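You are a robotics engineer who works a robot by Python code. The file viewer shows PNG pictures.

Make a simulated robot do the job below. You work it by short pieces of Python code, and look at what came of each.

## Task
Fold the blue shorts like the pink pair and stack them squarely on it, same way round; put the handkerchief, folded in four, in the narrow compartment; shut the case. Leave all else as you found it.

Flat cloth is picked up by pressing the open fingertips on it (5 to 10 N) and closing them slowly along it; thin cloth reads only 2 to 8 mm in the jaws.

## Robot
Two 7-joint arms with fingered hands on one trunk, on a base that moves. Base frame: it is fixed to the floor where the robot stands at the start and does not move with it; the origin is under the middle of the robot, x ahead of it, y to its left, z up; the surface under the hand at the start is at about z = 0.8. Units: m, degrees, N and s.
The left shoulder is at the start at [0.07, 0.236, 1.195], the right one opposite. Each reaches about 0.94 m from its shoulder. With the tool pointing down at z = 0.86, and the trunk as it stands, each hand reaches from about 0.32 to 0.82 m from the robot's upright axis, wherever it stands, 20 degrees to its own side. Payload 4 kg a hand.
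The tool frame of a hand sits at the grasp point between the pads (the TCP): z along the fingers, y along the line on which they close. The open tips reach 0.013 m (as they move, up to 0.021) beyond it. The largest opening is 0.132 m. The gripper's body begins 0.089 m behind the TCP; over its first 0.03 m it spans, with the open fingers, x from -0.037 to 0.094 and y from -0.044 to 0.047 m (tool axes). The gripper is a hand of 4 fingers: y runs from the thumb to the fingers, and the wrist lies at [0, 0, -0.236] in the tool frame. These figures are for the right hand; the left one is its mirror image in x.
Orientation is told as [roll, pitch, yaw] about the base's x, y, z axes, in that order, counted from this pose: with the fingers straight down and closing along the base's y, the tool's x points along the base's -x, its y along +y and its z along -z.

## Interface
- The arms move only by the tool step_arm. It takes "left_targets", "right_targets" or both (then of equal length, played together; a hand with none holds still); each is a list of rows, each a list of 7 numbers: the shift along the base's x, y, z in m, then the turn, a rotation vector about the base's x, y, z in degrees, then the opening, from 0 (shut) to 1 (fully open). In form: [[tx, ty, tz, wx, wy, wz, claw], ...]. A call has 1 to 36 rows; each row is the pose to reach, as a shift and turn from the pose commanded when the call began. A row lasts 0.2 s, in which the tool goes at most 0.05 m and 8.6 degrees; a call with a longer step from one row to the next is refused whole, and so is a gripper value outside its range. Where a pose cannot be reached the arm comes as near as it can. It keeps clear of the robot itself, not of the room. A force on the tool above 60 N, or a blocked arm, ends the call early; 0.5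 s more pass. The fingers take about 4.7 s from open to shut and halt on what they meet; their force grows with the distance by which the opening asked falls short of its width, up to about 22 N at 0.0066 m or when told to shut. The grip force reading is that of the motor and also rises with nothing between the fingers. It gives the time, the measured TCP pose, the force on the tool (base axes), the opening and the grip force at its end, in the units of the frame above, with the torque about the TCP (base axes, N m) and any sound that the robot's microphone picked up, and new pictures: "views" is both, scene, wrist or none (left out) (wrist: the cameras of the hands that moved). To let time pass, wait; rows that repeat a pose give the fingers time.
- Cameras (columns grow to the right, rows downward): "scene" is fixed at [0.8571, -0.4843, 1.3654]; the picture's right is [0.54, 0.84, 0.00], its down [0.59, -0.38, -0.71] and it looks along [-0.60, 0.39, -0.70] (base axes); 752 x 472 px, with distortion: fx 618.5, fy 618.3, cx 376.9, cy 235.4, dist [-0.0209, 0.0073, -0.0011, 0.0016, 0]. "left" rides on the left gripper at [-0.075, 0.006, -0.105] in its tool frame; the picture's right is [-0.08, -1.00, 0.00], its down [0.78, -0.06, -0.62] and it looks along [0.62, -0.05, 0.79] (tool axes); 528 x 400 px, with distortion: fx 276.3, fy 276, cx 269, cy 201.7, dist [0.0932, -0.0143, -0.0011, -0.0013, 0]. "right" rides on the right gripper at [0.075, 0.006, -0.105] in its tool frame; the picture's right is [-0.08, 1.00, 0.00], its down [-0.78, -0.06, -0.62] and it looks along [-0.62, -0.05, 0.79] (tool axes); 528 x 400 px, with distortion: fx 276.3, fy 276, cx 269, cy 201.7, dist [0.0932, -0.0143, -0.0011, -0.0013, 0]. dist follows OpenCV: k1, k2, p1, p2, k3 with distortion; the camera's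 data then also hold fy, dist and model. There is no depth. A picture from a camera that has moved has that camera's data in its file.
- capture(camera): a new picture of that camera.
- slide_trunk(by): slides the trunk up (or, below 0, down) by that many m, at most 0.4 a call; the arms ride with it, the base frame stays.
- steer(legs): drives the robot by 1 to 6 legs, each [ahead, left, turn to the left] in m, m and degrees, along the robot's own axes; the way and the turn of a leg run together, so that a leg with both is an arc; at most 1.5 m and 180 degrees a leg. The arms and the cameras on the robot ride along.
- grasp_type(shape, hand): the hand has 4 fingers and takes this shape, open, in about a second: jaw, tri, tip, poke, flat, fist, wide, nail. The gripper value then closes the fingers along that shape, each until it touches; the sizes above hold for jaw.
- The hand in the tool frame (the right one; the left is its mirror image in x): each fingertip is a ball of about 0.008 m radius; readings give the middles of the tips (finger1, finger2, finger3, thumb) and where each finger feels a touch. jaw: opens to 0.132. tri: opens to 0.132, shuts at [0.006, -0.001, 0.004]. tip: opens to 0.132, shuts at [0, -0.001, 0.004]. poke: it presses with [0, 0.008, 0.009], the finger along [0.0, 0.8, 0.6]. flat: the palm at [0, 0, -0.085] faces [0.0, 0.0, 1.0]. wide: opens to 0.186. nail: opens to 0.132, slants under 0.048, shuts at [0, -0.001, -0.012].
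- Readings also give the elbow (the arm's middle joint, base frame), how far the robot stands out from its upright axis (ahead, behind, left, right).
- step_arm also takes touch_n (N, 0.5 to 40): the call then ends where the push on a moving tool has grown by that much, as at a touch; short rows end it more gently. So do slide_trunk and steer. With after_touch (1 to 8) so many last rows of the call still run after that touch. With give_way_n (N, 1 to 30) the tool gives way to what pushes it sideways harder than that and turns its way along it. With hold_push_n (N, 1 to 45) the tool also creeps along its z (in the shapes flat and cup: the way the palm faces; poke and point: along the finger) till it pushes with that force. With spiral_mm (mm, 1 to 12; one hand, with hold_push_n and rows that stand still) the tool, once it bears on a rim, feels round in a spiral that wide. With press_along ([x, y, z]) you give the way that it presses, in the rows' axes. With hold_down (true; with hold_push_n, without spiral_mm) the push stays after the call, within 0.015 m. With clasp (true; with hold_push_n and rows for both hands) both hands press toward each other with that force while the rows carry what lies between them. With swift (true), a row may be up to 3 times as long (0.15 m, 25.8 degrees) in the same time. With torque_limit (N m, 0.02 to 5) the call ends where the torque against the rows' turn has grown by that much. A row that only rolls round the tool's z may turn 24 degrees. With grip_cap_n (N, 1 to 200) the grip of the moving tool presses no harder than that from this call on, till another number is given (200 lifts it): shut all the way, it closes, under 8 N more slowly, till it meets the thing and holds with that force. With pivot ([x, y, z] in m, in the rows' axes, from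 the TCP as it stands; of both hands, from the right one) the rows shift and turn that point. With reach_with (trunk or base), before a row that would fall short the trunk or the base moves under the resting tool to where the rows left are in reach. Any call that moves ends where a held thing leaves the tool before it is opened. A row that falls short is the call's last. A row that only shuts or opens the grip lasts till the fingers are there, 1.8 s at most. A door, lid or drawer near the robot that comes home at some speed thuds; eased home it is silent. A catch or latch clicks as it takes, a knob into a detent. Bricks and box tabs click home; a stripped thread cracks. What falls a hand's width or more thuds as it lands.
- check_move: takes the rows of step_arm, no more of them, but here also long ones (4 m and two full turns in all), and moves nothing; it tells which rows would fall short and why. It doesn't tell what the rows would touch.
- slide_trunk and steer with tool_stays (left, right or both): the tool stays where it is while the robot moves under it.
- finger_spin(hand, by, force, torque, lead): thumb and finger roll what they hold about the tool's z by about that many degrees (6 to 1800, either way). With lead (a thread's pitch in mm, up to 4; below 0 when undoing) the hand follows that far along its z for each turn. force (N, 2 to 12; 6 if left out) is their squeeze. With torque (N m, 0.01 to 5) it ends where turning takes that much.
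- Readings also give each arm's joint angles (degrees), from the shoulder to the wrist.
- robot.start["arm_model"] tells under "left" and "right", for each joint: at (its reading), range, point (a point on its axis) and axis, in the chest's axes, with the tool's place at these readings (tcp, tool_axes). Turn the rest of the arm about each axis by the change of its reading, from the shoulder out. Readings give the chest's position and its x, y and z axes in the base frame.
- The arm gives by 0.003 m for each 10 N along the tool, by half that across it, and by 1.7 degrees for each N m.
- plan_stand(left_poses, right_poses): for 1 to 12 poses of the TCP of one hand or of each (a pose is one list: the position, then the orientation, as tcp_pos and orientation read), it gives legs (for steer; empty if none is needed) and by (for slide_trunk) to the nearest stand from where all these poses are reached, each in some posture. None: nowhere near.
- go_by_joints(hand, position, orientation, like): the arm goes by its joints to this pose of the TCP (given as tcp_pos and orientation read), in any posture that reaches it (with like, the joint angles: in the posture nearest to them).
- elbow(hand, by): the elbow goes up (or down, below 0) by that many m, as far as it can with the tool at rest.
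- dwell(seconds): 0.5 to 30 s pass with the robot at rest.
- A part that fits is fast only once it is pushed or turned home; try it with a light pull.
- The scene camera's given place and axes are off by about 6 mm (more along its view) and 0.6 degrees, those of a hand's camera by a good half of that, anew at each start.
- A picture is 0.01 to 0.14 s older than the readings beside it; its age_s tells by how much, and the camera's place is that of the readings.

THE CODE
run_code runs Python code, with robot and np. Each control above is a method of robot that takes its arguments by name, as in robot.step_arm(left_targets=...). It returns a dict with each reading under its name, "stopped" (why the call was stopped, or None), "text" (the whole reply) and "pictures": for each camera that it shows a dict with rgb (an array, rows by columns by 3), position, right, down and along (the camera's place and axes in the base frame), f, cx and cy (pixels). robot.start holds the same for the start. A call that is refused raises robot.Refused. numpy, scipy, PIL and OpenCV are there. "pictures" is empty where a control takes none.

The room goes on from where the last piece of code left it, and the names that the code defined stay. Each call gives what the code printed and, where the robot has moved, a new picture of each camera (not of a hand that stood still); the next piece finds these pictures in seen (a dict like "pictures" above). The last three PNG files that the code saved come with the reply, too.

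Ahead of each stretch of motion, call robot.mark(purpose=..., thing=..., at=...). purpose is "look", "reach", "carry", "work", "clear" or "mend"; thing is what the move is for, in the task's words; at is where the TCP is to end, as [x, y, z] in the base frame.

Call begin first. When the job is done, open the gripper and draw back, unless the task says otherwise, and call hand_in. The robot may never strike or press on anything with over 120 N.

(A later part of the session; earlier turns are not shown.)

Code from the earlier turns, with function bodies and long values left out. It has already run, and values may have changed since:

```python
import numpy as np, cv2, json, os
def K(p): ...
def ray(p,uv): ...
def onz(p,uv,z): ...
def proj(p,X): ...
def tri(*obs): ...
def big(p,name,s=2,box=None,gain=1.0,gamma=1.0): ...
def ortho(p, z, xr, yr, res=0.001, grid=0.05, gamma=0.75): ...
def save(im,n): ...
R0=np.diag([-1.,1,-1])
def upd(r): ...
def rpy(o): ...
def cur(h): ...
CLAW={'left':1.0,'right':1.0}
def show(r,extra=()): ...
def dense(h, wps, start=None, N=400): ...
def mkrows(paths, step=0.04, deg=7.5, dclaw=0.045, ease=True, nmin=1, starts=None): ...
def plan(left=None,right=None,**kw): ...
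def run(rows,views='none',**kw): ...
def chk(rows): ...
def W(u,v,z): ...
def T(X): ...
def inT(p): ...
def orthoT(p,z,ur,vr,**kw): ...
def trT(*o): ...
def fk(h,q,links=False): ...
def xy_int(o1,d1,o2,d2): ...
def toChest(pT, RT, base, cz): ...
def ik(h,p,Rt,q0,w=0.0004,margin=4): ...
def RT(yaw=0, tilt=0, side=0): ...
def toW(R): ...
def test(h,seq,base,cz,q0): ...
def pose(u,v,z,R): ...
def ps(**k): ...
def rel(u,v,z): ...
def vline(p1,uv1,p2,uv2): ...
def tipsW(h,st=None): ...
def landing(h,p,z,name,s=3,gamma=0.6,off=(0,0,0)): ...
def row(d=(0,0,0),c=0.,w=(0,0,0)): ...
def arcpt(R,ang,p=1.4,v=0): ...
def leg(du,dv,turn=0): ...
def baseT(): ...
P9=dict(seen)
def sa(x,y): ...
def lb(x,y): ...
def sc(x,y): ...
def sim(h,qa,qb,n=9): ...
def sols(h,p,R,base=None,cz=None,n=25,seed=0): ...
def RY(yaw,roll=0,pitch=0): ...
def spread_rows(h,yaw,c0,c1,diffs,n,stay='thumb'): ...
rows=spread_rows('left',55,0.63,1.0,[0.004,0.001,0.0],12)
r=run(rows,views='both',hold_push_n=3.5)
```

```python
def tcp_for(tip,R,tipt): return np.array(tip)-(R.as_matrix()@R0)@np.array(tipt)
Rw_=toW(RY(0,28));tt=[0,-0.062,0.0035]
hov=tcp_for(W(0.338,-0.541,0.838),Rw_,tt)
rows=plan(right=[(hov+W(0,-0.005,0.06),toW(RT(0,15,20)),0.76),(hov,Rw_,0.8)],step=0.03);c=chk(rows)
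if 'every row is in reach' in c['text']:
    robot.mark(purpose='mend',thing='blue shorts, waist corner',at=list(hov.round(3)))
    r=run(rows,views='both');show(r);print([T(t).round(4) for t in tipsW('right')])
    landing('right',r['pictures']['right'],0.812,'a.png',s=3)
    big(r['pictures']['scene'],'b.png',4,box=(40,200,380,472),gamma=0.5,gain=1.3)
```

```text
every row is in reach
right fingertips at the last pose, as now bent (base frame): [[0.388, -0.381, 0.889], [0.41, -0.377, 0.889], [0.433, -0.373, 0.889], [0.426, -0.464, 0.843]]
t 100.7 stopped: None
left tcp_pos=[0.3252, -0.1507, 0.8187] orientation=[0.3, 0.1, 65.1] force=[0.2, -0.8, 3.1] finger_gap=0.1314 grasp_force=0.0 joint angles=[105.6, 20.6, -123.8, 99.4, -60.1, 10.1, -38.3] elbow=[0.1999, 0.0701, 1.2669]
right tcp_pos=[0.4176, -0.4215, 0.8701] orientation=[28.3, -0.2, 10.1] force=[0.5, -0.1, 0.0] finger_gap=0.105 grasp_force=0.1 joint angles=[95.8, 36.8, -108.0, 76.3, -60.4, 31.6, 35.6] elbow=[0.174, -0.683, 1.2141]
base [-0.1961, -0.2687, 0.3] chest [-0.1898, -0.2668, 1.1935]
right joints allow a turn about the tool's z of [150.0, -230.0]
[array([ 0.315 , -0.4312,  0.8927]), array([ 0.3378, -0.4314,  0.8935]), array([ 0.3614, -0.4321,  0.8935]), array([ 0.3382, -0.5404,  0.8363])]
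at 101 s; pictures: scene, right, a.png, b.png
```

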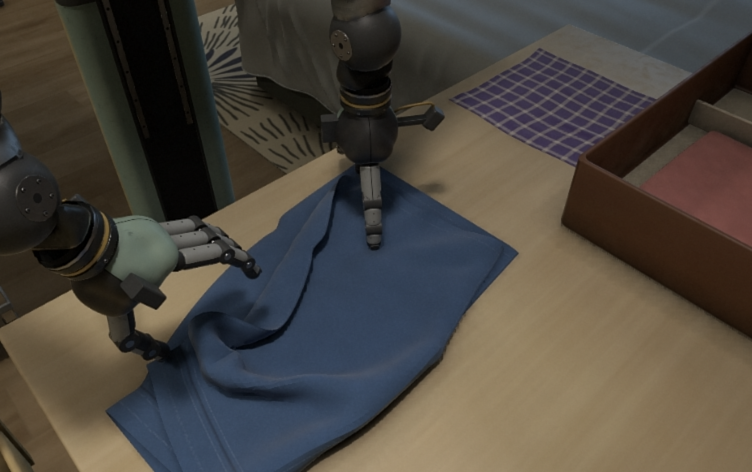

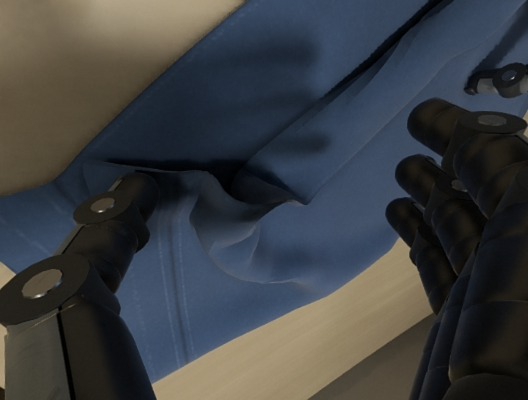

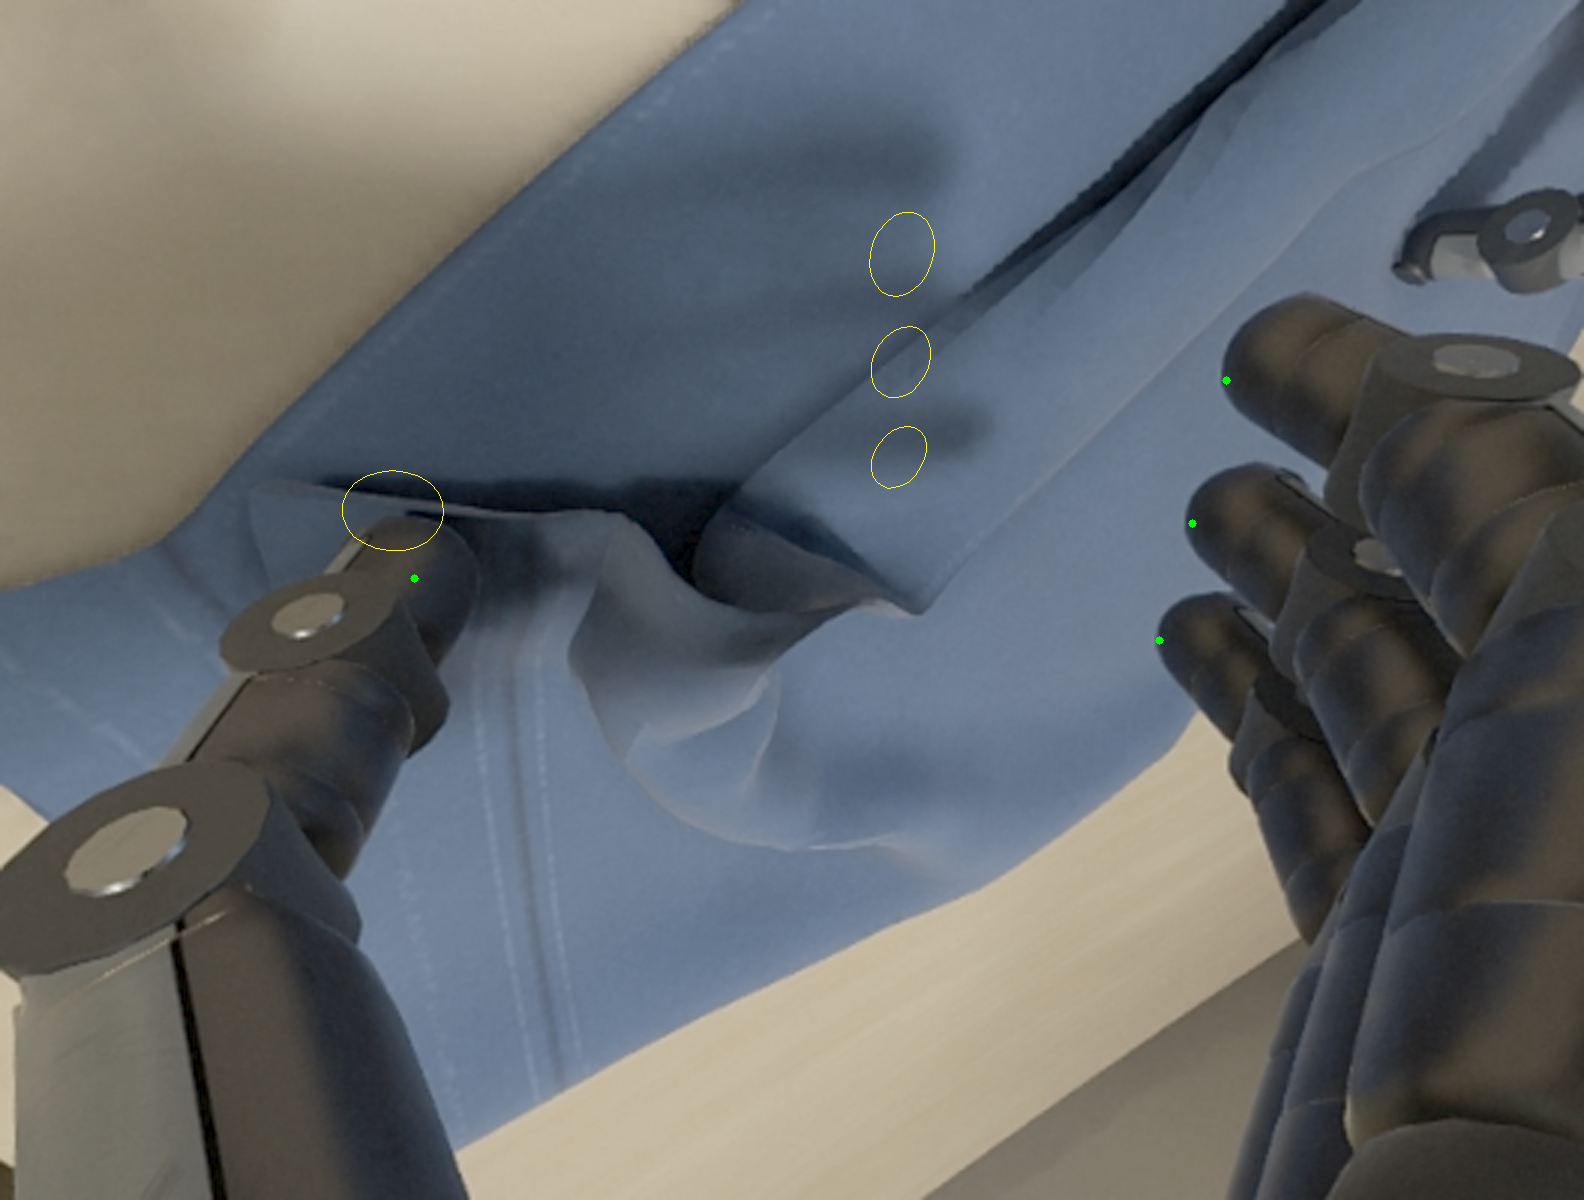

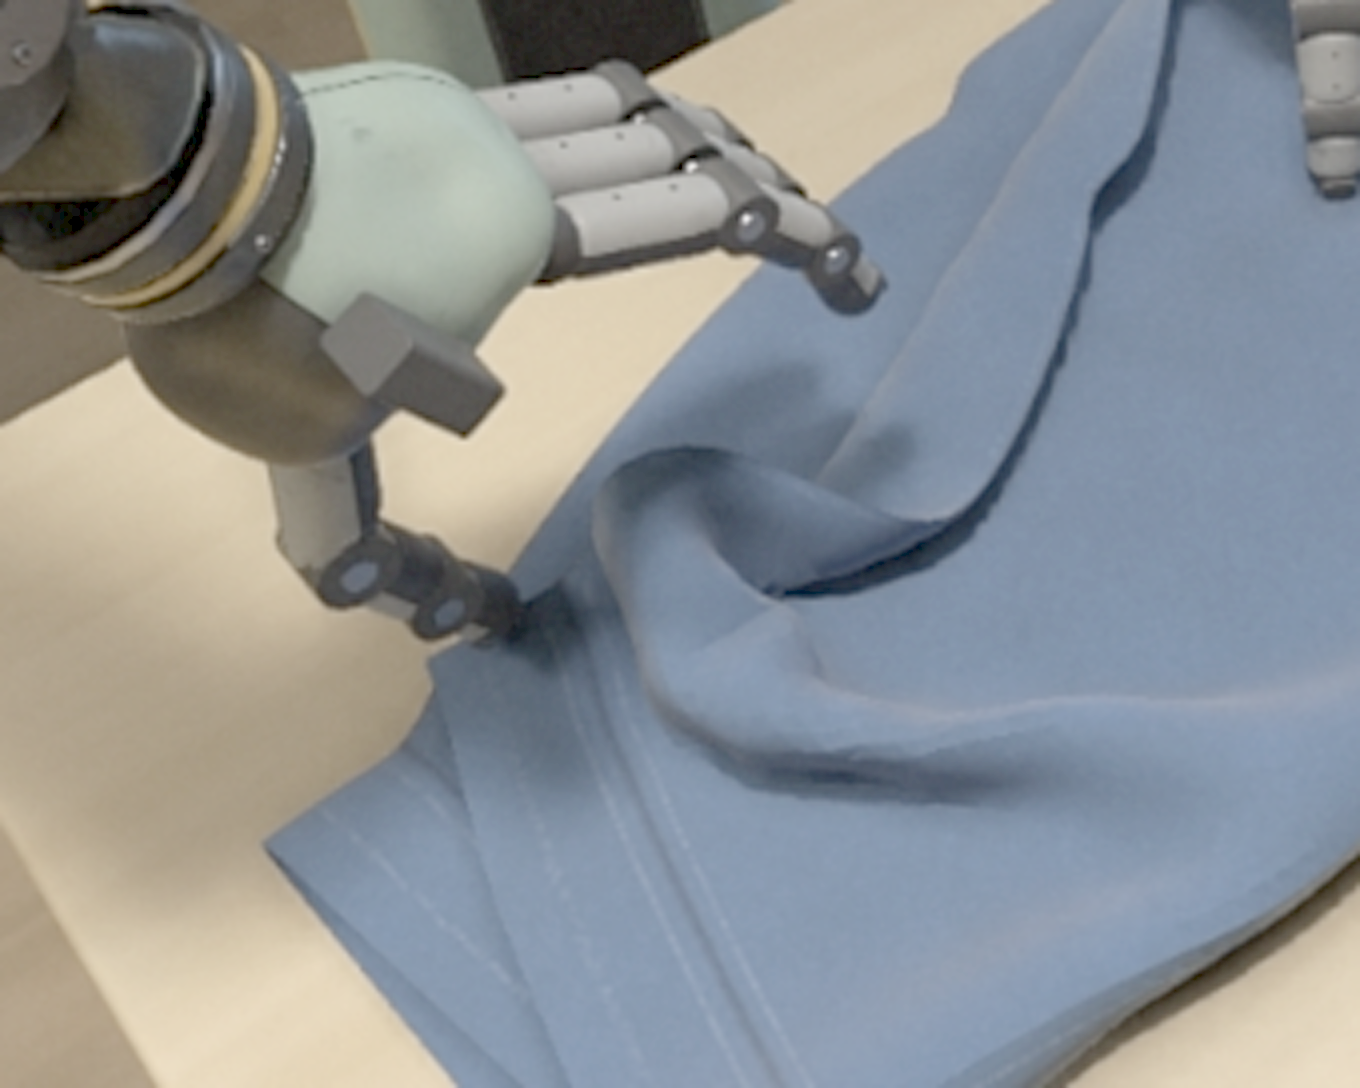

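```python
print(trT((r['pictures']['scene'],(147.5,365)),(r['pictures']['right'],(83,162))))
robot.mark(purpose='mend',thing='blue shorts, smooth waist corner out',at=list((hov+W(0.016,-0.055,-0.022)).round(3)))
r=run({'right_targets':[row((0.016*f,0,-0.018*f*f),0.8) for f in(0.3,0.6,0.85,1)]})
r=run({'right_targets':[row((0,0,0),0.8)]*6},hold_push_n=2.5);show(r);print([T(t).round(4) for t in tipsW('right')])
n=12
r=run({'right_targets':[row((-0.002*f,-0.054*f,0),0.8) for f in np.arange(1,n+1)/n]},views='both',hold_push_n=2.5);show(r);print([T(t).round(4) for t in tipsW('right')])
big(r['pictures']['scene'],'a.png',3,box=(60,60,590,472),gamma=0.55)
big(r['pictures']['right'],'b.png',2.5,gamma=0.55)
```

```text
(array([ 0.3261, -0.5561,  0.8155]), [np.float64(1.5), np.float64(3.8)])
t 103.6 stopped: None
left tcp_pos=[0.3252, -0.1507, 0.819] orientation=[0.3, 0.1, 65.1] force=[0.1, -0.7, 4.1] finger_gap=0.132 grasp_force=0.0 joint angles=[105.6, 20.6, -123.7, 99.4, -60.1, 10.1, -38.3] elbow=[0.1999, 0.0701, 1.2669]
right tcp_pos=[0.4334, -0.4172, 0.8489] orientation=[28.0, -0.3, 10.0] force=[0.2, -0.4, 1.8] finger_gap=0.1058 grasp_force=0.0 joint angles=[93.6, 33.1, -109.1, 70.1, -59.2, 32.6, 33.5] elbow=[0.185, -0.6641, 1.2029]
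base [-0.1961, -0.2687, 0.3] chest [-0.1901, -0.2666, 1.1935]
left_mean force [-0.07, -0.94, 3.54]
right_mean force [0.36, -0.2, 0.91]
right joints allow a turn about the tool's z of [150.0, -230.0]
[array([ 0.3314, -0.4295,  0.8712]), array([ 0.3541, -0.4298,  0.872 ]), array([ 0.3777, -0.4305,  0.872 ]), array([ 0.3546, -0.5399,  0.8166])]
t 106.5 stopped: None
left tcp_pos=[0.3249, -0.1506, 0.8186] orientation=[0.3, 0.3, 64.9] force=[0.4, -2.5, 2.5] finger_gap=0.1314 grasp_force=0.1 joint angles=[105.5, 20.5, -123.8, 99.2, -60.0, 10.3, -38.6] elbow=[0.2002, 0.0699, 1.2661]
right tcp_pos=[0.4411, -0.4624, 0.8473] orientation=[28.1, -0.6, 10.2] force=[-1.6, 6.8, 11.6] finger_gap=0.1062 grasp_force=0.2 joint angles=[94.2, 34.8, -111.8, 65.4, -60.3, 36.5, 27.1] elbow=[0.18, -0.673, 1.204]
base [-0.1961, -0.2687, 0.3] chest [-0.1912, -0.2657, 1.1933]
right joints allow a turn about the tool's z of [160.0, -220.0]
[array([ 0.3308, -0.4755,  0.8696]), array([ 0.3536, -0.4756,  0.8705]), array([ 0.3772, -0.4763,  0.8706]), array([ 0.3547, -0.5835,  0.815 ])]
at 107 s; pictures: scene, right, a.png, b.png
```

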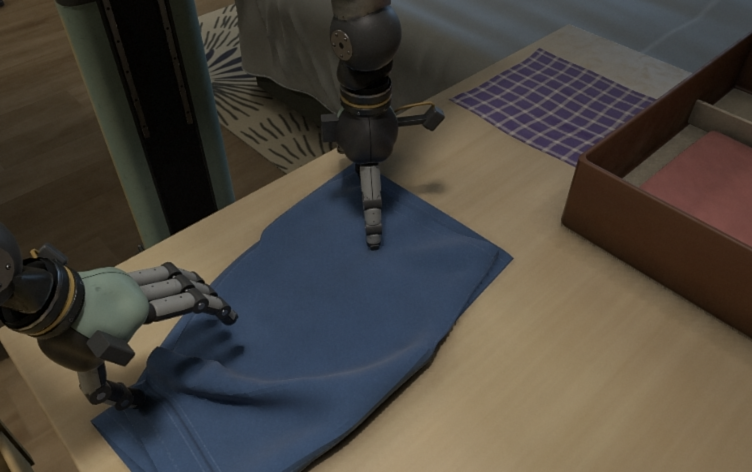

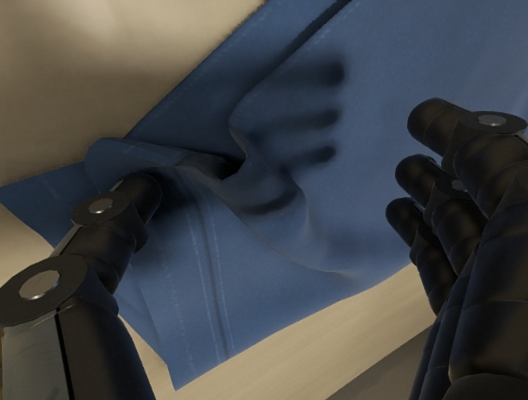

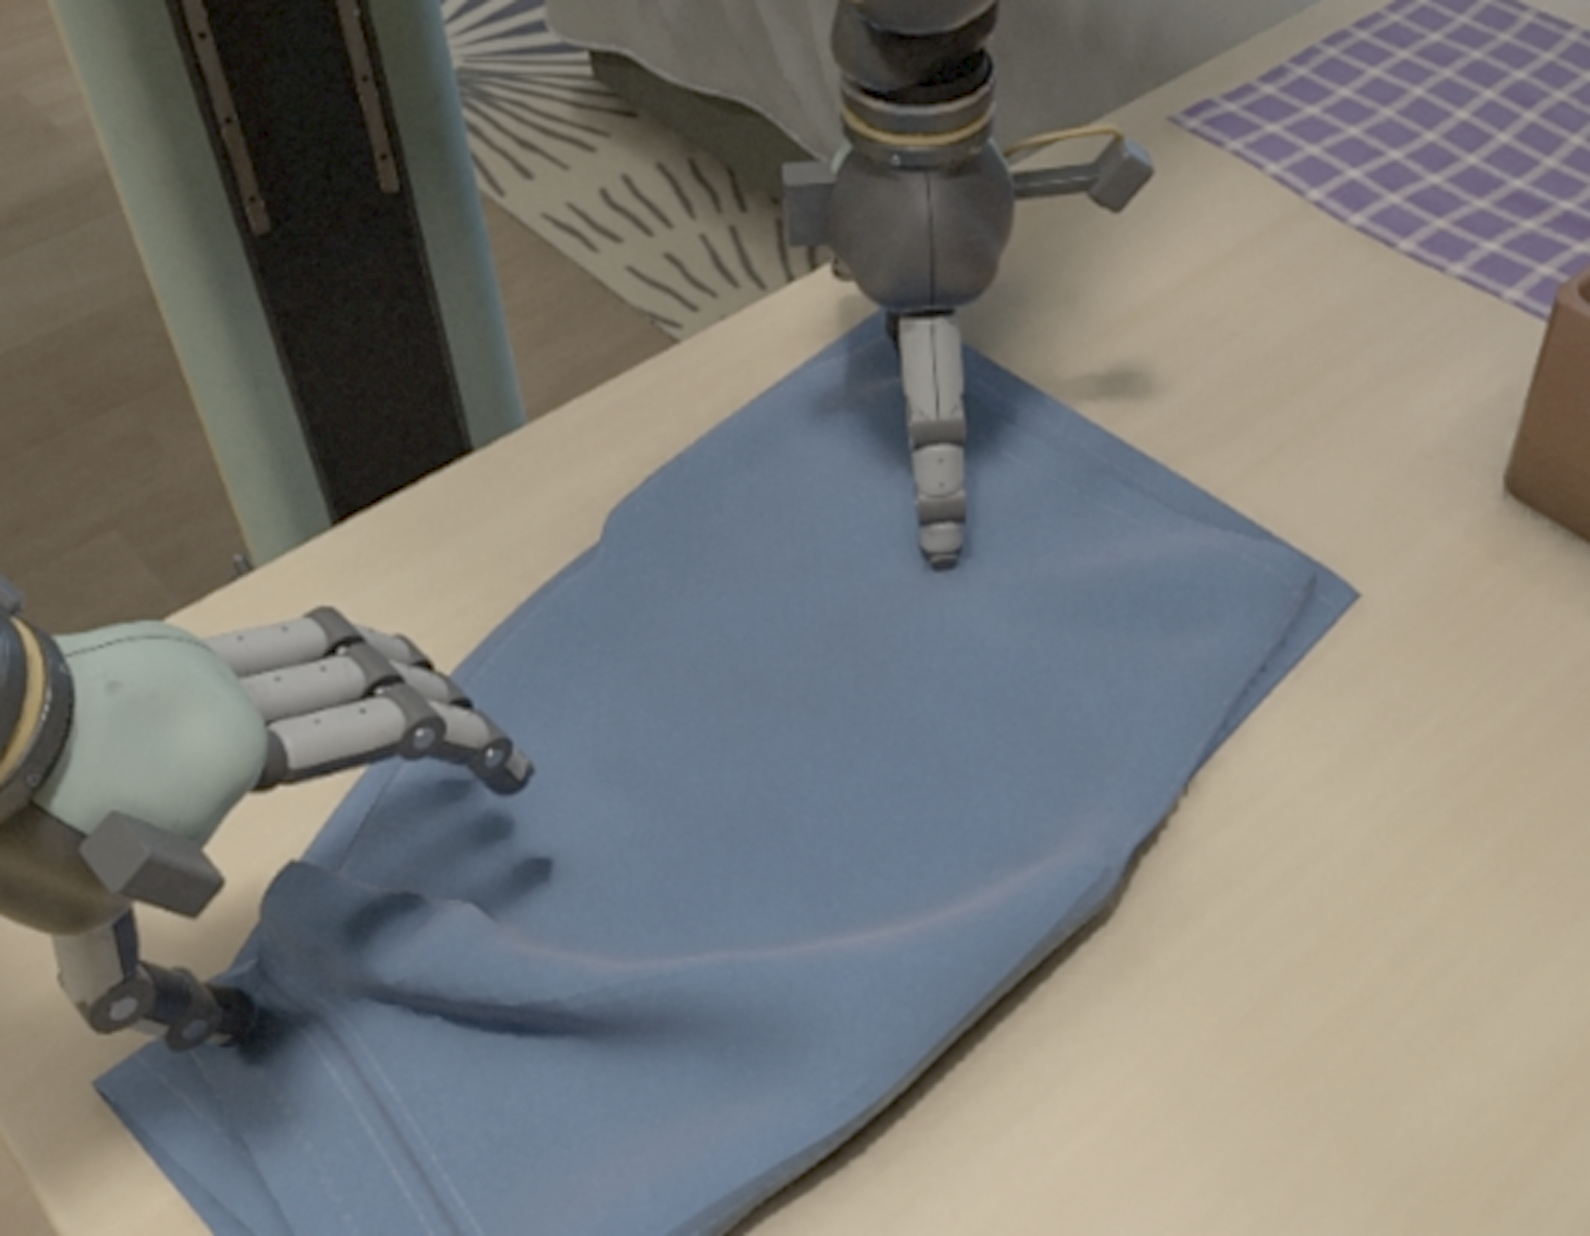

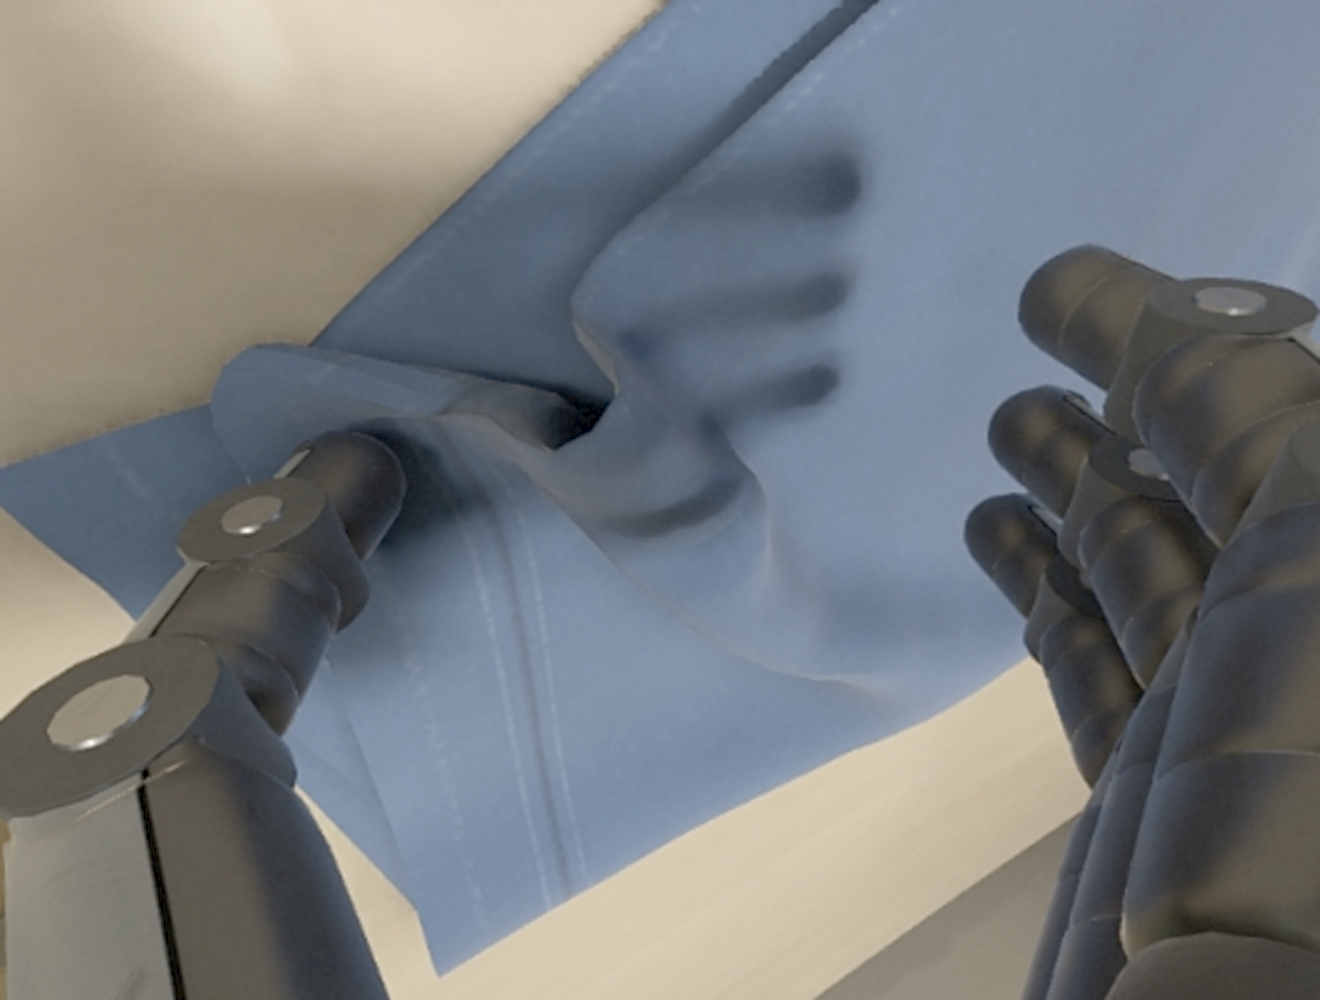

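```python
robot.mark(purpose='mend',thing='blue shorts, smooth waist corner out',at=list((cur('right')[0]+W(0,-0.03,0.002)).round(3)))
r=run({'right_targets':[row((0,0.002,0.003),0.8),row((0,0.004,0.005),0.8),row((0,0.004,0.005),0.8)]},views='both');show(r);print([T(t).round(4) for t in tipsW('right')])
save(orthoT(r['pictures']['scene'],0.81,(0.1,0.7),(-0.7,0.1),res=0.0007,gamma=0.6),'a.png')
save(orthoT(r['pictures']['right'],0.81,(0.2,0.6),(-0.7,-0.3),res=0.0004,gamma=0.6),'b.png')
```

```text
t 107.6 stopped: None
left tcp_pos=[0.3253, -0.1511, 0.8188] orientation=[0.3, 0.2, 64.9] force=[0.2, -2.1, 3.2] finger_gap=0.132 grasp_force=0.0 joint angles=[105.5, 20.6, -123.8, 99.3, -60.0, 10.1, -38.5] elbow=[0.2001, 0.0699, 1.2671]
right tcp_pos=[0.4402, -0.4618, 0.8496] orientation=[27.8, -0.5, 10.2] force=[0.6, 2.4, 6.2] finger_gap=0.1085 grasp_force=0.0 joint angles=[94.5, 35.0, -111.5, 66.2, -60.7, 36.0, 27.6] elbow=[0.1801, -0.674, 1.206]
base [-0.1961, -0.2687, 0.3] chest [-0.1905, -0.2663, 1.1935]
right joints allow a turn about the tool's z of [160.0, -220.0]
[array([ 0.33  , -0.4746,  0.8716]), array([ 0.3528, -0.4748,  0.8725]), array([ 0.3764, -0.4755,  0.8726]), array([ 0.3533, -0.5922,  0.8156])]
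at 108 s; pictures: scene, a.png, b.png
```

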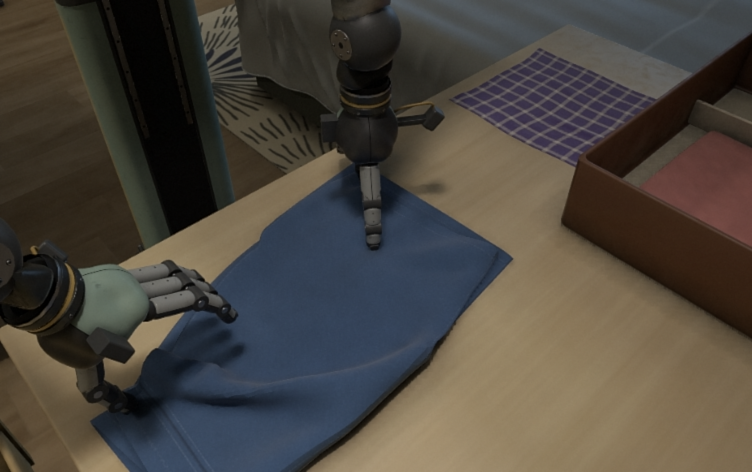

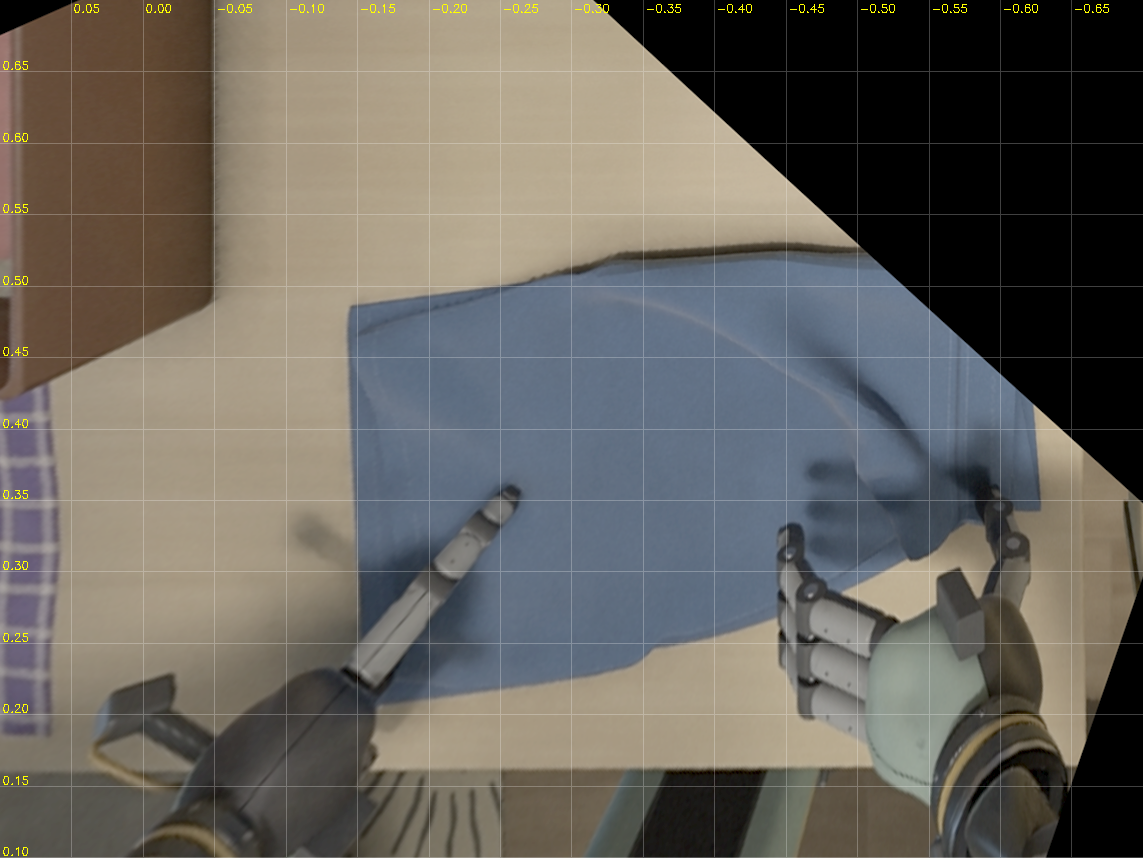

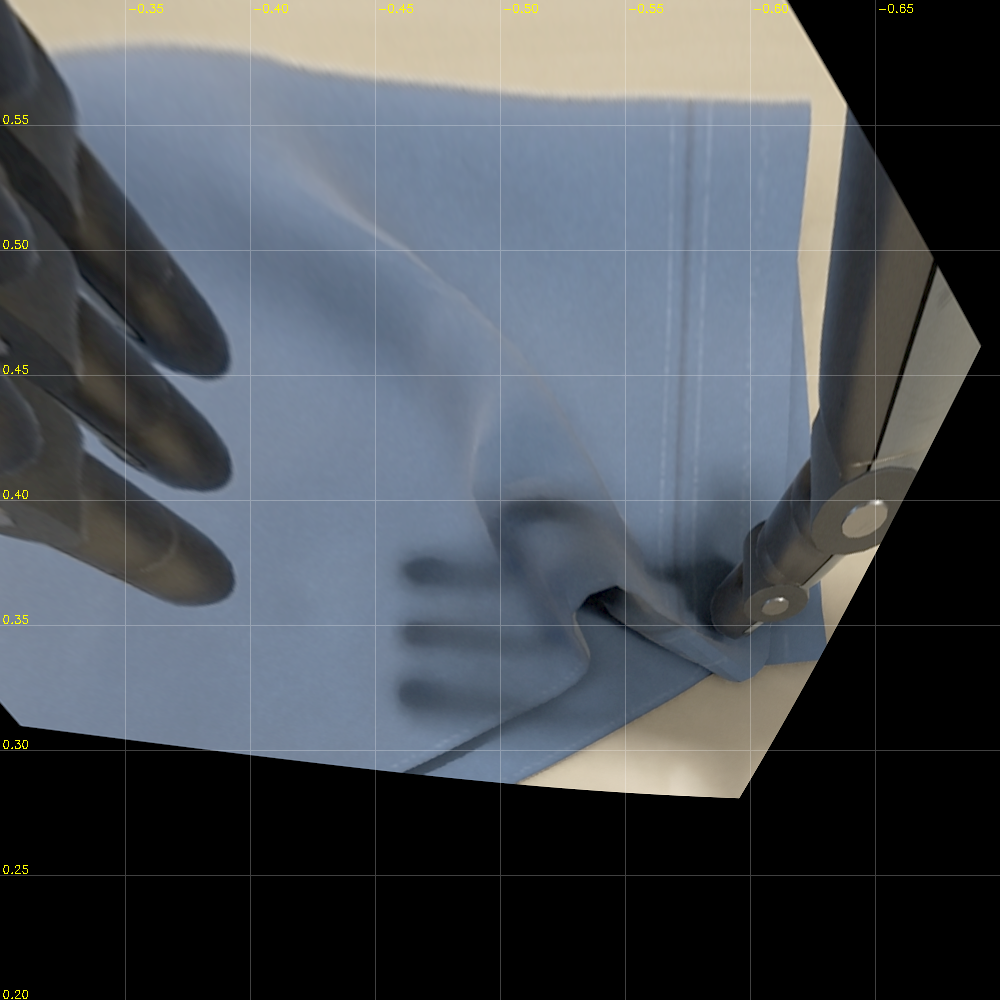

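```python
r=run({'right_targets':[row((0,0,0.003),0.8)]*3});print(r['right_force'],T(cur('right')[0]),[T(t).round(4) for t in tipsW('right')][3])
if r['right_force'][2]>3.0:
    r=run({'right_targets':[row((0,0,0.0015),0.8)]*2});print(r['right_force'],T(cur('right')[0]),[T(t).round(4) for t in tipsW('right')][3])
n=8
r=run({'right_targets':[row((0,-0.024*f,0),0.8) for f in np.arange(1,n+1)/n]},views='both');show(r);print([T(t).round(4) for t in tipsW('right')])
save(orthoT(r['pictures']['scene'],0.81,(0.1,0.7),(-0.7,0.1),res=0.0007,gamma=0.6),'a.png')
big(r['pictures']['right'],'b.png',2.5,gamma=0.55)
```

```text
[0.5, -0.3, 0.6] [ 0.35229069 -0.53246396  0.85      ] [ 0.3518 -0.5861  0.8167]
t 110.8 stopped: None
left tcp_pos=[0.3254, -0.1512, 0.8186] orientation=[0.3, 0.2, 65.0] force=[-0.2, -1.3, 3.0] finger_gap=0.1313 grasp_force=0.0 joint angles=[105.6, 20.6, -123.7, 99.4, -60.0, 10.1, -38.4] elbow=[0.2001, 0.0699, 1.2671]
right tcp_pos=[0.4438, -0.4871, 0.8498] orientation=[28.2, -0.3, 10.0] force=[0.6, 0.7, 0.5] finger_gap=0.106 grasp_force=0.1 joint angles=[94.9, 35.6, -113.2, 63.1, -61.6, 38.7, 24.1] elbow=[0.1781, -0.678, 1.207]
base [-0.1961, -0.2687, 0.3] chest [-0.1898, -0.2669, 1.1934]
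right joints allow a turn about the tool's z of [160.0, -220.0]
[array([ 0.3295, -0.5002,  0.8723]), array([ 0.3523, -0.5005,  0.8731]), array([ 0.3759, -0.5012,  0.8731]), array([ 0.3527, -0.6109,  0.8169])]
at 111 s; pictures: scene, right, a.png, b.png
```

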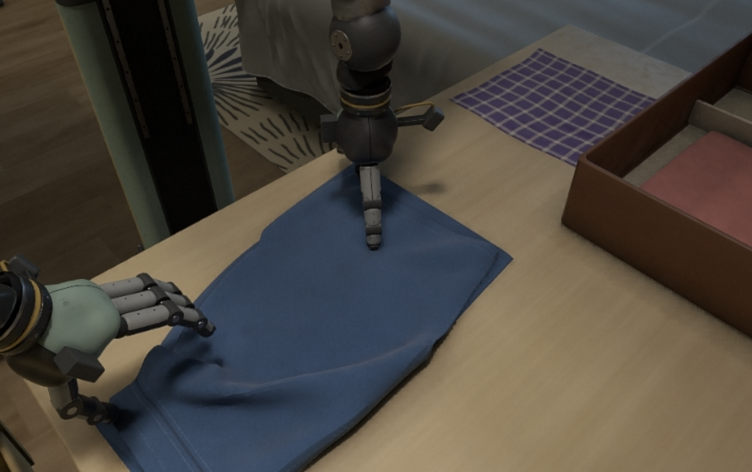

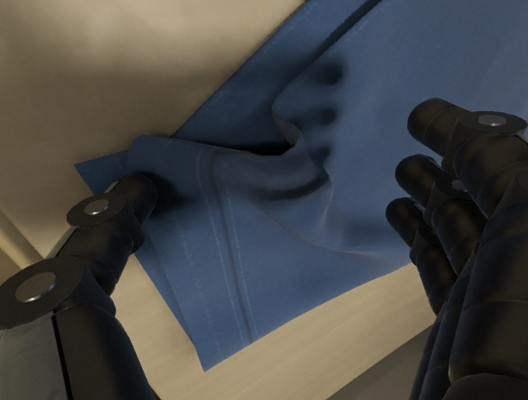

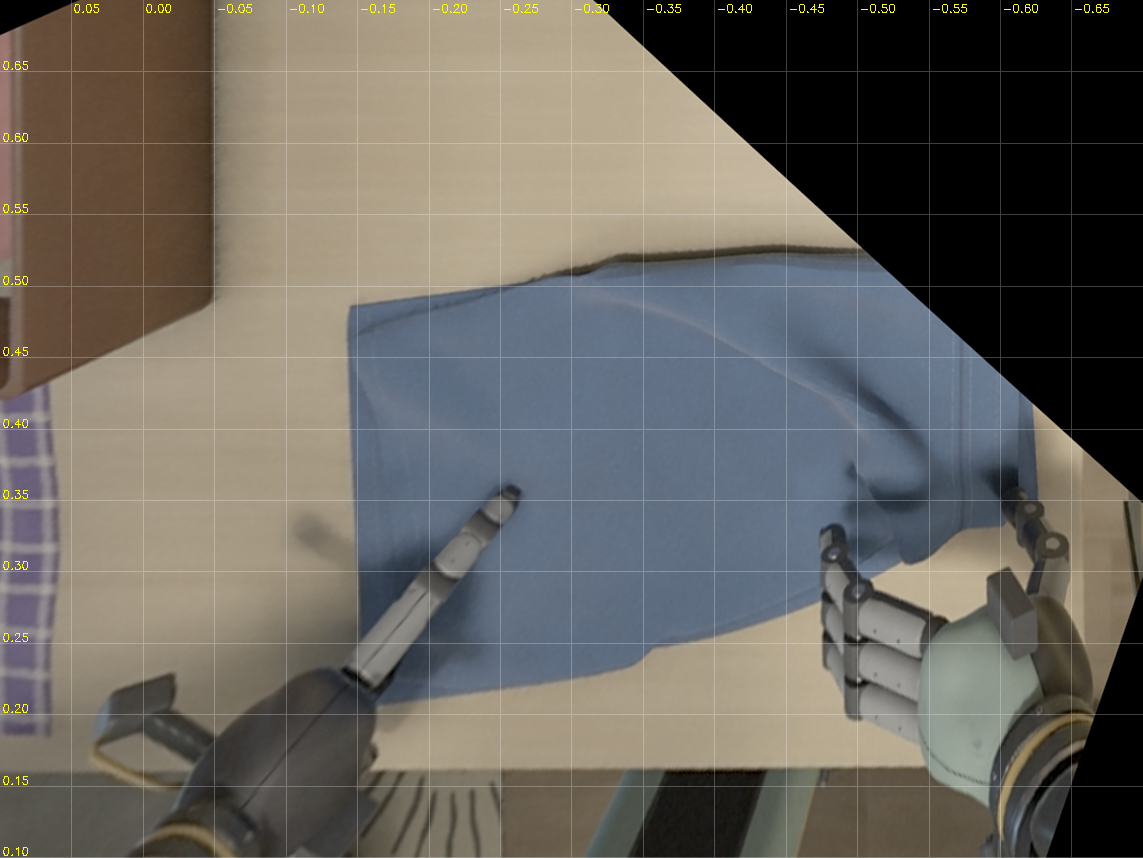

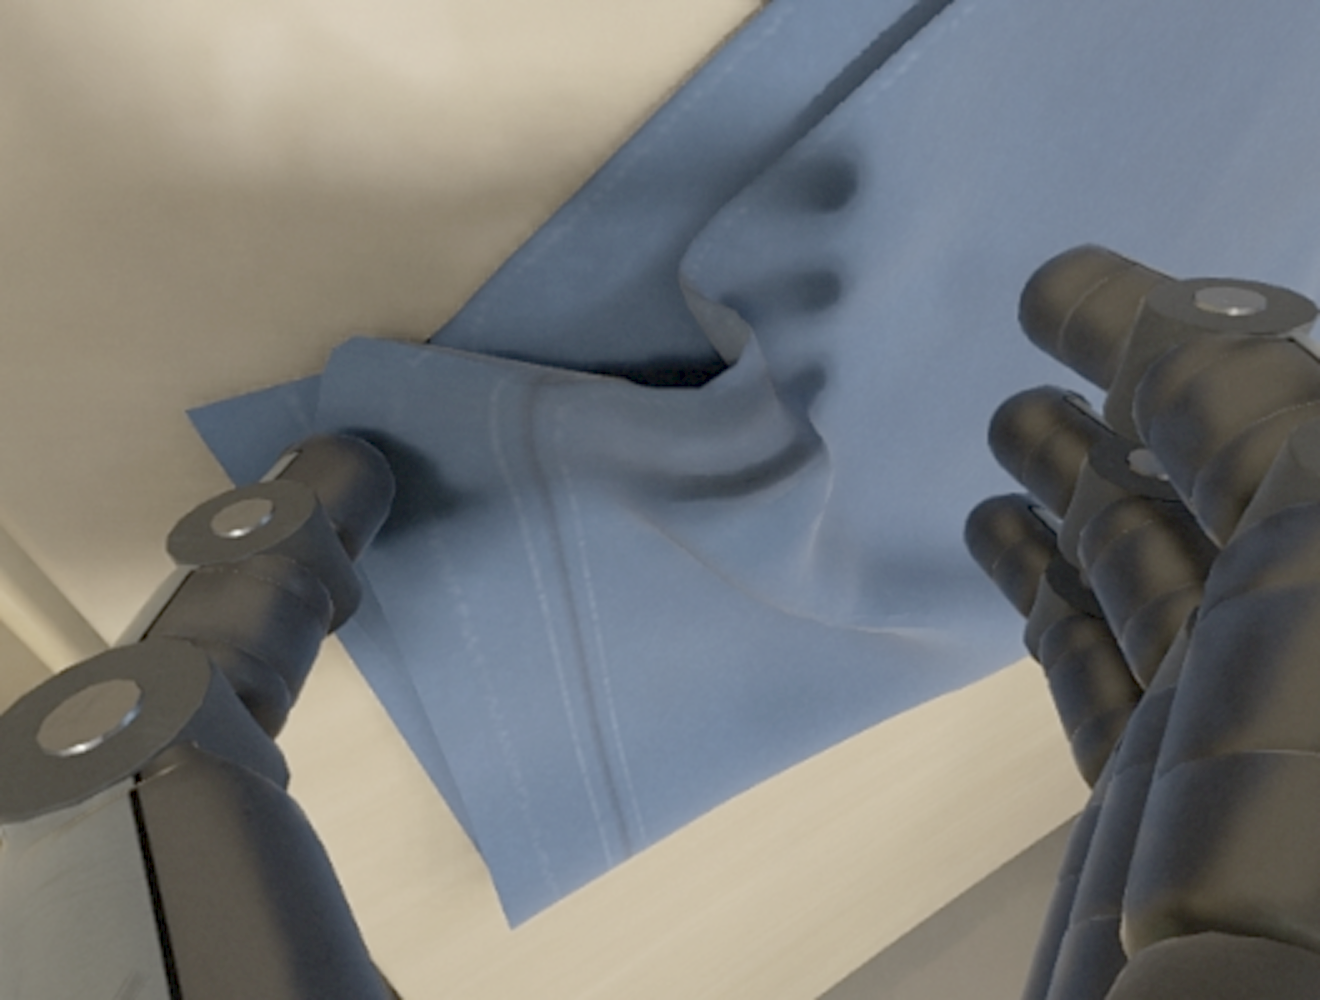

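```python
print('bed foot',[T(onz(P9['scene'],uv,0.0)).round(2) for uv in[(257,78),(300,105),(345,143)]],[T(onz(P9['scene'],uv,0.5)).round(2) for uv in[(245,0),(380,50),(430,80)]])
qL=[110,15,-124,85,-62,20,-100];qR=[105,45,-122,100,-62,10,55]
for base in[(-0.10,-0.23,-10),(-0.05,-0.25,-10),(-0.05,-0.25,-25)]:
    print(base)
    test('left',[((0.475,-0.36,0.817),RT(0)),((0.475,-0.36,0.95),RT(0))],base,1.195,qL)
    test('right',[((0.30,-0.366,0.817),RT(0)),((0.30,-0.366,0.95),RT(0))],base,1.195,qR)
    test('left',[((0.475,-0.36,1.05),RT(0)),((0.52,-0.22,1.13),RT(45,10)),((0.56,-0.12,1.14),RT(90,20))],base,1.30,qL)
    test('right',[((0.30,-0.366,1.05),RT(0)),((0.396,-0.344,1.13),RT(45,10)),((0.56,-0.295,1.14),RT(90,20))],base,1.30,qR)
for base in[(0.10,0.05,-10),(0.10,0.05,0),(0.10,0.08,5)]:
    print(base)
    test('left',[((0.77,0.236,1.14),RT(90,20)),((0.77,0.236,1.03),RT(90,25)),((0.585,0.236,0.85),RT(90,20))],base,1.30,[115,20,-120,80,-62,20,-10])
    test('right',[((0.77,0.061,1.14),RT(90,20)),((0.77,0.061,1.03),RT(90,25)),((0.585,0.061,0.85),RT(90,20))],base,1.30,[115,20,-120,80,-62,20,-40])
```

```text
bed foot [array([-1.32,  0.59,  0.  ]), array([-1.03,  0.6 ,  0.  ]), array([-0.71,  0.57,  0.  ])] [array([-1. ,  0.4,  0.5]), array([-0.45,  0.5 ,  0.5 ]), array([-0.23,  0.48,  0.5 ])]
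(-0.1, -0.23, -10)
left [ 0.48 -0.36  0.82] err 0.000 0.0 [  99.   -6. -123.   64.  -62.   23.  -97.] elbow [0.41 0.18 1.23]
left [ 0.48 -0.36  0.95] err 0.000 0.0 [ 111.   -4. -116.   67.  -73.   30. -100.] elbow [0.39 0.19 1.31]
right [ 0.3  -0.37  0.82] err 0.000 0.0 [  98.   20. -112.  115.  -69.   -1.   83.] elbow [ 0.4  -0.33  1.23]
right [ 0.3  -0.37  0.95] err 0.000 0.0 [ 112.   23. -102.  120.  -77.   16.   86.] elbow [ 0.38 -0.34  1.31]
left [ 0.48 -0.36  1.05] err 0.000 0.0 [ 113.   -4. -120.   68.  -68.   33.  -97.] elbow [0.39 0.18 1.42]
left [ 0.52 -0.22  1.13] err 0.000 0.0 [ 122.   19. -115.   87.  -75.   21.  -59.] elbow [0.36 0.32 1.47]
left [ 0.56 -0.12  1.14] err 0.000 0.0 [ 122.   35. -114.   96.  -75.    7.  -20.] elbow [0.33 0.41 1.45]
right [ 0.3  -0.37  1.05] err 0.000 0.0 [ 115.   22. -107.  120.  -72.   17.   87.] elbow [ 0.37 -0.34  1.44]
right [ 0.4  -0.34  1.13] err 0.000 0.0 [ 126.   16. -110.  106.  -69.   21.   35.] elbow [ 0.35 -0.3   1.49]
right [ 0.56 -0.3   1.14] err 0.000 0.0 [ 125.   -5. -126.   73.  -54.   26.  -18.] elbow [ 0.36 -0.18  1.49]
(-0.05, -0.25, -10)
left [ 0.48 -0.36  0.82] err 0.000 0.0 [ 101.    1. -121.   81.  -61.   16.  -88.] elbow [0.41 0.21 1.25]
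left [ 0.48 -0.36  0.95] err 0.000 0.0 [ 113.    3. -112.   84.  -71.   25.  -90.] elbow [0.39 0.23 1.32]
right [ 0.3  -0.37  0.82] err 0.000 0.0 [  98.   18. -112.  123.  -69.   -4.   93.] elbow [ 0.4  -0.31  1.23]
right [ 0.3  -0.37  0.95] err 0.000 0.0 [ 113.   22. -100.  129.  -75.   16.   98.] elbow [ 0.38 -0.33  1.32]
left [ 0.48 -0.36  1.05] err 0.000 0.0 [ 115.    3. -115.   85.  -69.   27.  -88.] elbow [0.39 0.23 1.43]
left [ 0.52 -0.22  1.13] err 0.000 0.0 [ 123.   25. -112.  102.  -76.   18.  -51.] elbow [0.34 0.36 1.47]
left [ 0.56 -0.12  1.14] err 0.000 0.0 [ 125.   41. -113.  109.  -78.    5.  -15.] elbow [0.3  0.44 1.45]
right [ 0.3  -0.37  1.05] err 0.000 0.0 [ 116.   21. -105.  129.  -70.   16.   98.] elbow [ 0.37 -0.33  1.44]
right [ 0.4  -0.34  1.13] err 0.000 0.0 [ 127.   16. -106.  116.  -69.   20.   45.] elbow [ 0.34 -0.3   1.5 ]
right [ 0.56 -0.3   1.14] err 0.000 0.0 [ 129.   -3. -122.   85.  -55.   22.  -10.] elbow [ 0.34 -0.19  1.51]
(-0.05, -0.25, -25)
left [ 0.48 -0.36  0.82] err 0.000 0.0 [ 104.   22. -124.   98.  -61.    9.  -80.] elbow [0.39 0.34 1.26]
left [ 0.48 -0.36  0.95] err 0.000 0.0 [ 116.   25. -115.  102.  -72.   21.  -80.] elbow [0.37 0.36 1.33]
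right [ 0.3  -0.37  0.82] err 0.000 0.0 [  97.    2. -110.  111.  -69.    0.   83.] elbow [ 0.41 -0.22  1.23]
right [ 0.3  -0.37  0.95] err 0.000 0.0 [110.   6. -97. 116. -77.  16.  86.] elbow [ 0.39 -0.24  1.31]
left [ 0.48 -0.36  1.05] err 0.000 0.0 [ 118.   24. -118.  102.  -69.   21.  -79.] elbow [0.36 0.35 1.44]
left [ 0.52 -0.22  1.13] err 0.000 0.0 [ 132.   46. -119.  116.  -80.   16.  -45.] elbow [0.27 0.47 1.46]
left [ 0.56 -0.12  1.14] err 0.000 0.0 [ 145.   60. -132.  122.  -80.    5.  -10.] elbow [0.19 0.53 1.45]
right [ 0.3  -0.37  1.05] err 0.000 0.0 [ 114.    5. -101.  116.  -71.   18.   87.] elbow [ 0.39 -0.23  1.44]
right [ 0.4  -0.34  1.13] err 0.000 0.0 [ 126.   -1. -103.  102.  -66.   23.   36.] elbow [ 0.35 -0.2   1.5 ]
right [ 0.56 -0.3   1.14] err 0.001 0.2 [112. -19. -96.  58. -77.   9. -36.] elbow [ 0.36 -0.09  1.42]
(0.1, 0.05, -10)
left [0.77 0.24 1.14] err 0.000 0.0 [ 131.   41. -128.   98.  -68.   11.  -27.] elbow [0.29 0.45 1.47]
left [0.77 0.24 1.03] err 0.000 0.0 [ 120.   44. -131.  104.  -56.   -7.  -23.] elbow [0.31 0.46 1.42]
left [0.58 0.24 0.85] err 0.000 0.0 [ 101.   47. -139.  125.  -46.  -35.  -12.] elbow [0.32 0.48 1.33]
right [0.77 0.06 1.14] err 0.000 0.0 [ 118.  -16. -117.   54.  -67.   24.  -26.] elbow [ 0.36 -0.11  1.44]
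right [0.77 0.06 1.03] err 0.000 0.0 [ 108.  -13. -119.   65.  -58.    7.  -18.] elbow [ 0.39 -0.13  1.39]
right [0.58 0.06 0.85] err 0.000 0.0 [  95.  -10. -125.   94.  -55.  -17.    4.] elbow [ 0.4  -0.15  1.31]
(0.1, 0.05, 0)
left [0.77 0.24 1.14] err 0.000 0.0 [ 126.   26. -125.   88.  -63.   15.  -29.] elbow [0.34 0.37 1.48]
left [0.77 0.24 1.03] err 0.000 0.0 [ 116.   28. -128.   95.  -53.   -2.  -24.] elbow [0.36 0.38 1.42]
left [0.58 0.24 0.85] err 0.000 0.0 [ 100.   33. -136.  118.  -46.  -29.  -13.] elbow [0.37 0.41 1.33]
right [0.77 0.06 1.14] err 0.000 0.0 [ 119.    1. -115.   70.  -69.   17.  -20.] elbow [ 0.38 -0.21  1.46]
right [0.77 0.06 1.03] err 0.000 0.0 [ 109.    2. -119.   78.  -61.    0.  -12.] elbow [ 0.4  -0.22  1.4 ]
right [0.58 0.06 0.85] err 0.000 0.0 [  94.    1. -125.  102.  -59.  -22.   10.] elbow [ 0.41 -0.21  1.31]
(0.1, 0.08, 5)
left [0.77 0.24 1.14] err 0.000 0.0 [ 123.   15. -122.   81.  -62.   17.  -28.] elbow [0.36 0.3  1.47]
left [0.77 0.24 1.03] err 0.000 0.0 [ 113.   17. -125.   88.  -53.    0.  -23.] elbow [0.38 0.32 1.42]
left [0.58 0.24 0.85] err 0.000 0.0 [  99.   21. -133.  113.  -47.  -26.   -9.] elbow [0.4  0.34 1.33]
right [0.77 0.06 1.14] err 0.000 0.0 [ 120.   13. -116.   81.  -70.   13.  -17.] elbow [ 0.37 -0.28  1.46]
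right [0.77 0.06 1.03] err 0.000 0.0 [ 111.   14. -120.   88.  -61.   -3.  -11.] elbow [ 0.39 -0.29  1.41]
right [0.58 0.06 0.85] err 0.000 0.0 [  95.   11. -126.  110.  -59.  -26.   11.] elbow [ 0.41 -0.28  1.31]
at 111 s; pictures: none, as the robot has not moved
```

```python
pl,Rl=cur('left');pr,Rr_=cur('right')
rows=plan(left=[(pl+[0,0,0.035],None,1.0),(W(0.315,-0.33,0.92),toW(RY(0)),0.95)],
          right=[(pr+[0,0,0.03],None,0.8),(W(0.31,-0.545,0.92),toW(RY(0)),0.9)],step=0.035);c=chk(rows)
if 'every row is in reach' in c['text']:
    robot.mark(purpose='reach',thing='blue shorts, middle',at=list(W(0.475,-0.33,0.92).round(3)))
    r=run(rows,views='both');show(r);P16=r['pictures']
    r=upd(robot.grasp_type(shape='jaw',hand='left'));CLAW['left']=1.0
    r=upd(robot.steer(legs=[leg(0.16,-0.005)],tool_stays='right'));show(r);print(baseT())
    P17={c:robot.capture(camera=c)['pictures'][c] for c in('left','right','scene')}
    save(orthoT(P17['scene'],0.81,(0.1,0.7),(-0.7,0.1),res=0.0007,gamma=0.6),'a.png')
    save(orthoT(P17['left'],0.81,(0.1,0.7),(-0.7,0.1),res=0.0007,gamma=0.6),'b.png')
    save(orthoT(P16['scene'],0.81,(0.1,0.7),(-0.7,0.1),res=0.0007,gamma=0.6),'c.png')
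```

```text
every row is in reach
left fingertips at the last pose, as now bent (base frame): [[0.372, -0.164, 0.932], [0.355, -0.197, 0.914], [0.327, -0.173, 0.93], [0.38, -0.344, 0.914]]
right fingertips at the last pose, as now bent (base frame): [[0.367, -0.428, 0.913], [0.39, -0.423, 0.913], [0.412, -0.419, 0.913], [0.411, -0.545, 0.917]]
t 113.6 stopped: None
left tcp_pos=[0.367, -0.2702, 0.9183] orientation=[0.6, -0.2, 9.9] force=[-0.3, -0.4, -0.2] finger_gap=0.1255 grasp_force=0.0 joint angles=[116.6, 0.1, -124.6, 83.2, -59.2, 29.9, -87.5] elbow=[0.193, -0.0529, 1.3352]
right tcp_pos=[0.4005, -0.4825, 0.92] orientation=[-0.1, 0.1, 9.8] force=[-0.1, 0.3, 0.3] finger_gap=0.1183 grasp_force=0.1 joint angles=[111.5, 30.9, -118.4, 87.1, -74.0, 18.9, 44.8] elbow=[0.174, -0.6539, 1.2959]
base [-0.1961, -0.2687, 0.3] chest [-0.1892, -0.2671, 1.1956]
left joints allow a turn about the tool's z of [100.0, -270.0]
right joints allow a turn about the tool's z of [130.0, -230.0]
t 118.5 stopped: None
left tcp_pos=[0.528, -0.2474, 0.9187] orientation=[0.6, -0.3, 10.0] force=[-0.1, -0.2, -0.5] finger_gap=0.1316 grasp_force=0.0 joint angles=[116.6, 0.2, -124.6, 83.1, -59.2, 29.9, -87.5] elbow=[0.354, -0.0301, 1.335]
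right tcp_pos=[0.402, -0.4829, 0.9198] orientation=[0.0, 0.1, 9.8] force=[-0.1, 0.3, 0.3] finger_gap=0.1183 grasp_force=0.0 joint angles=[117.2, 50.1, -116.2, 125.6, -76.2, 11.0, 63.4] elbow=[0.2629, -0.7251, 1.295]
base [-0.0307, -0.2417, 0.3] chest [-0.029, -0.2445, 1.195]
[-0.072 -0.233 -9.7  ]
at 118 s; pictures: scene, right, left, a.png, b.png, c.png
```

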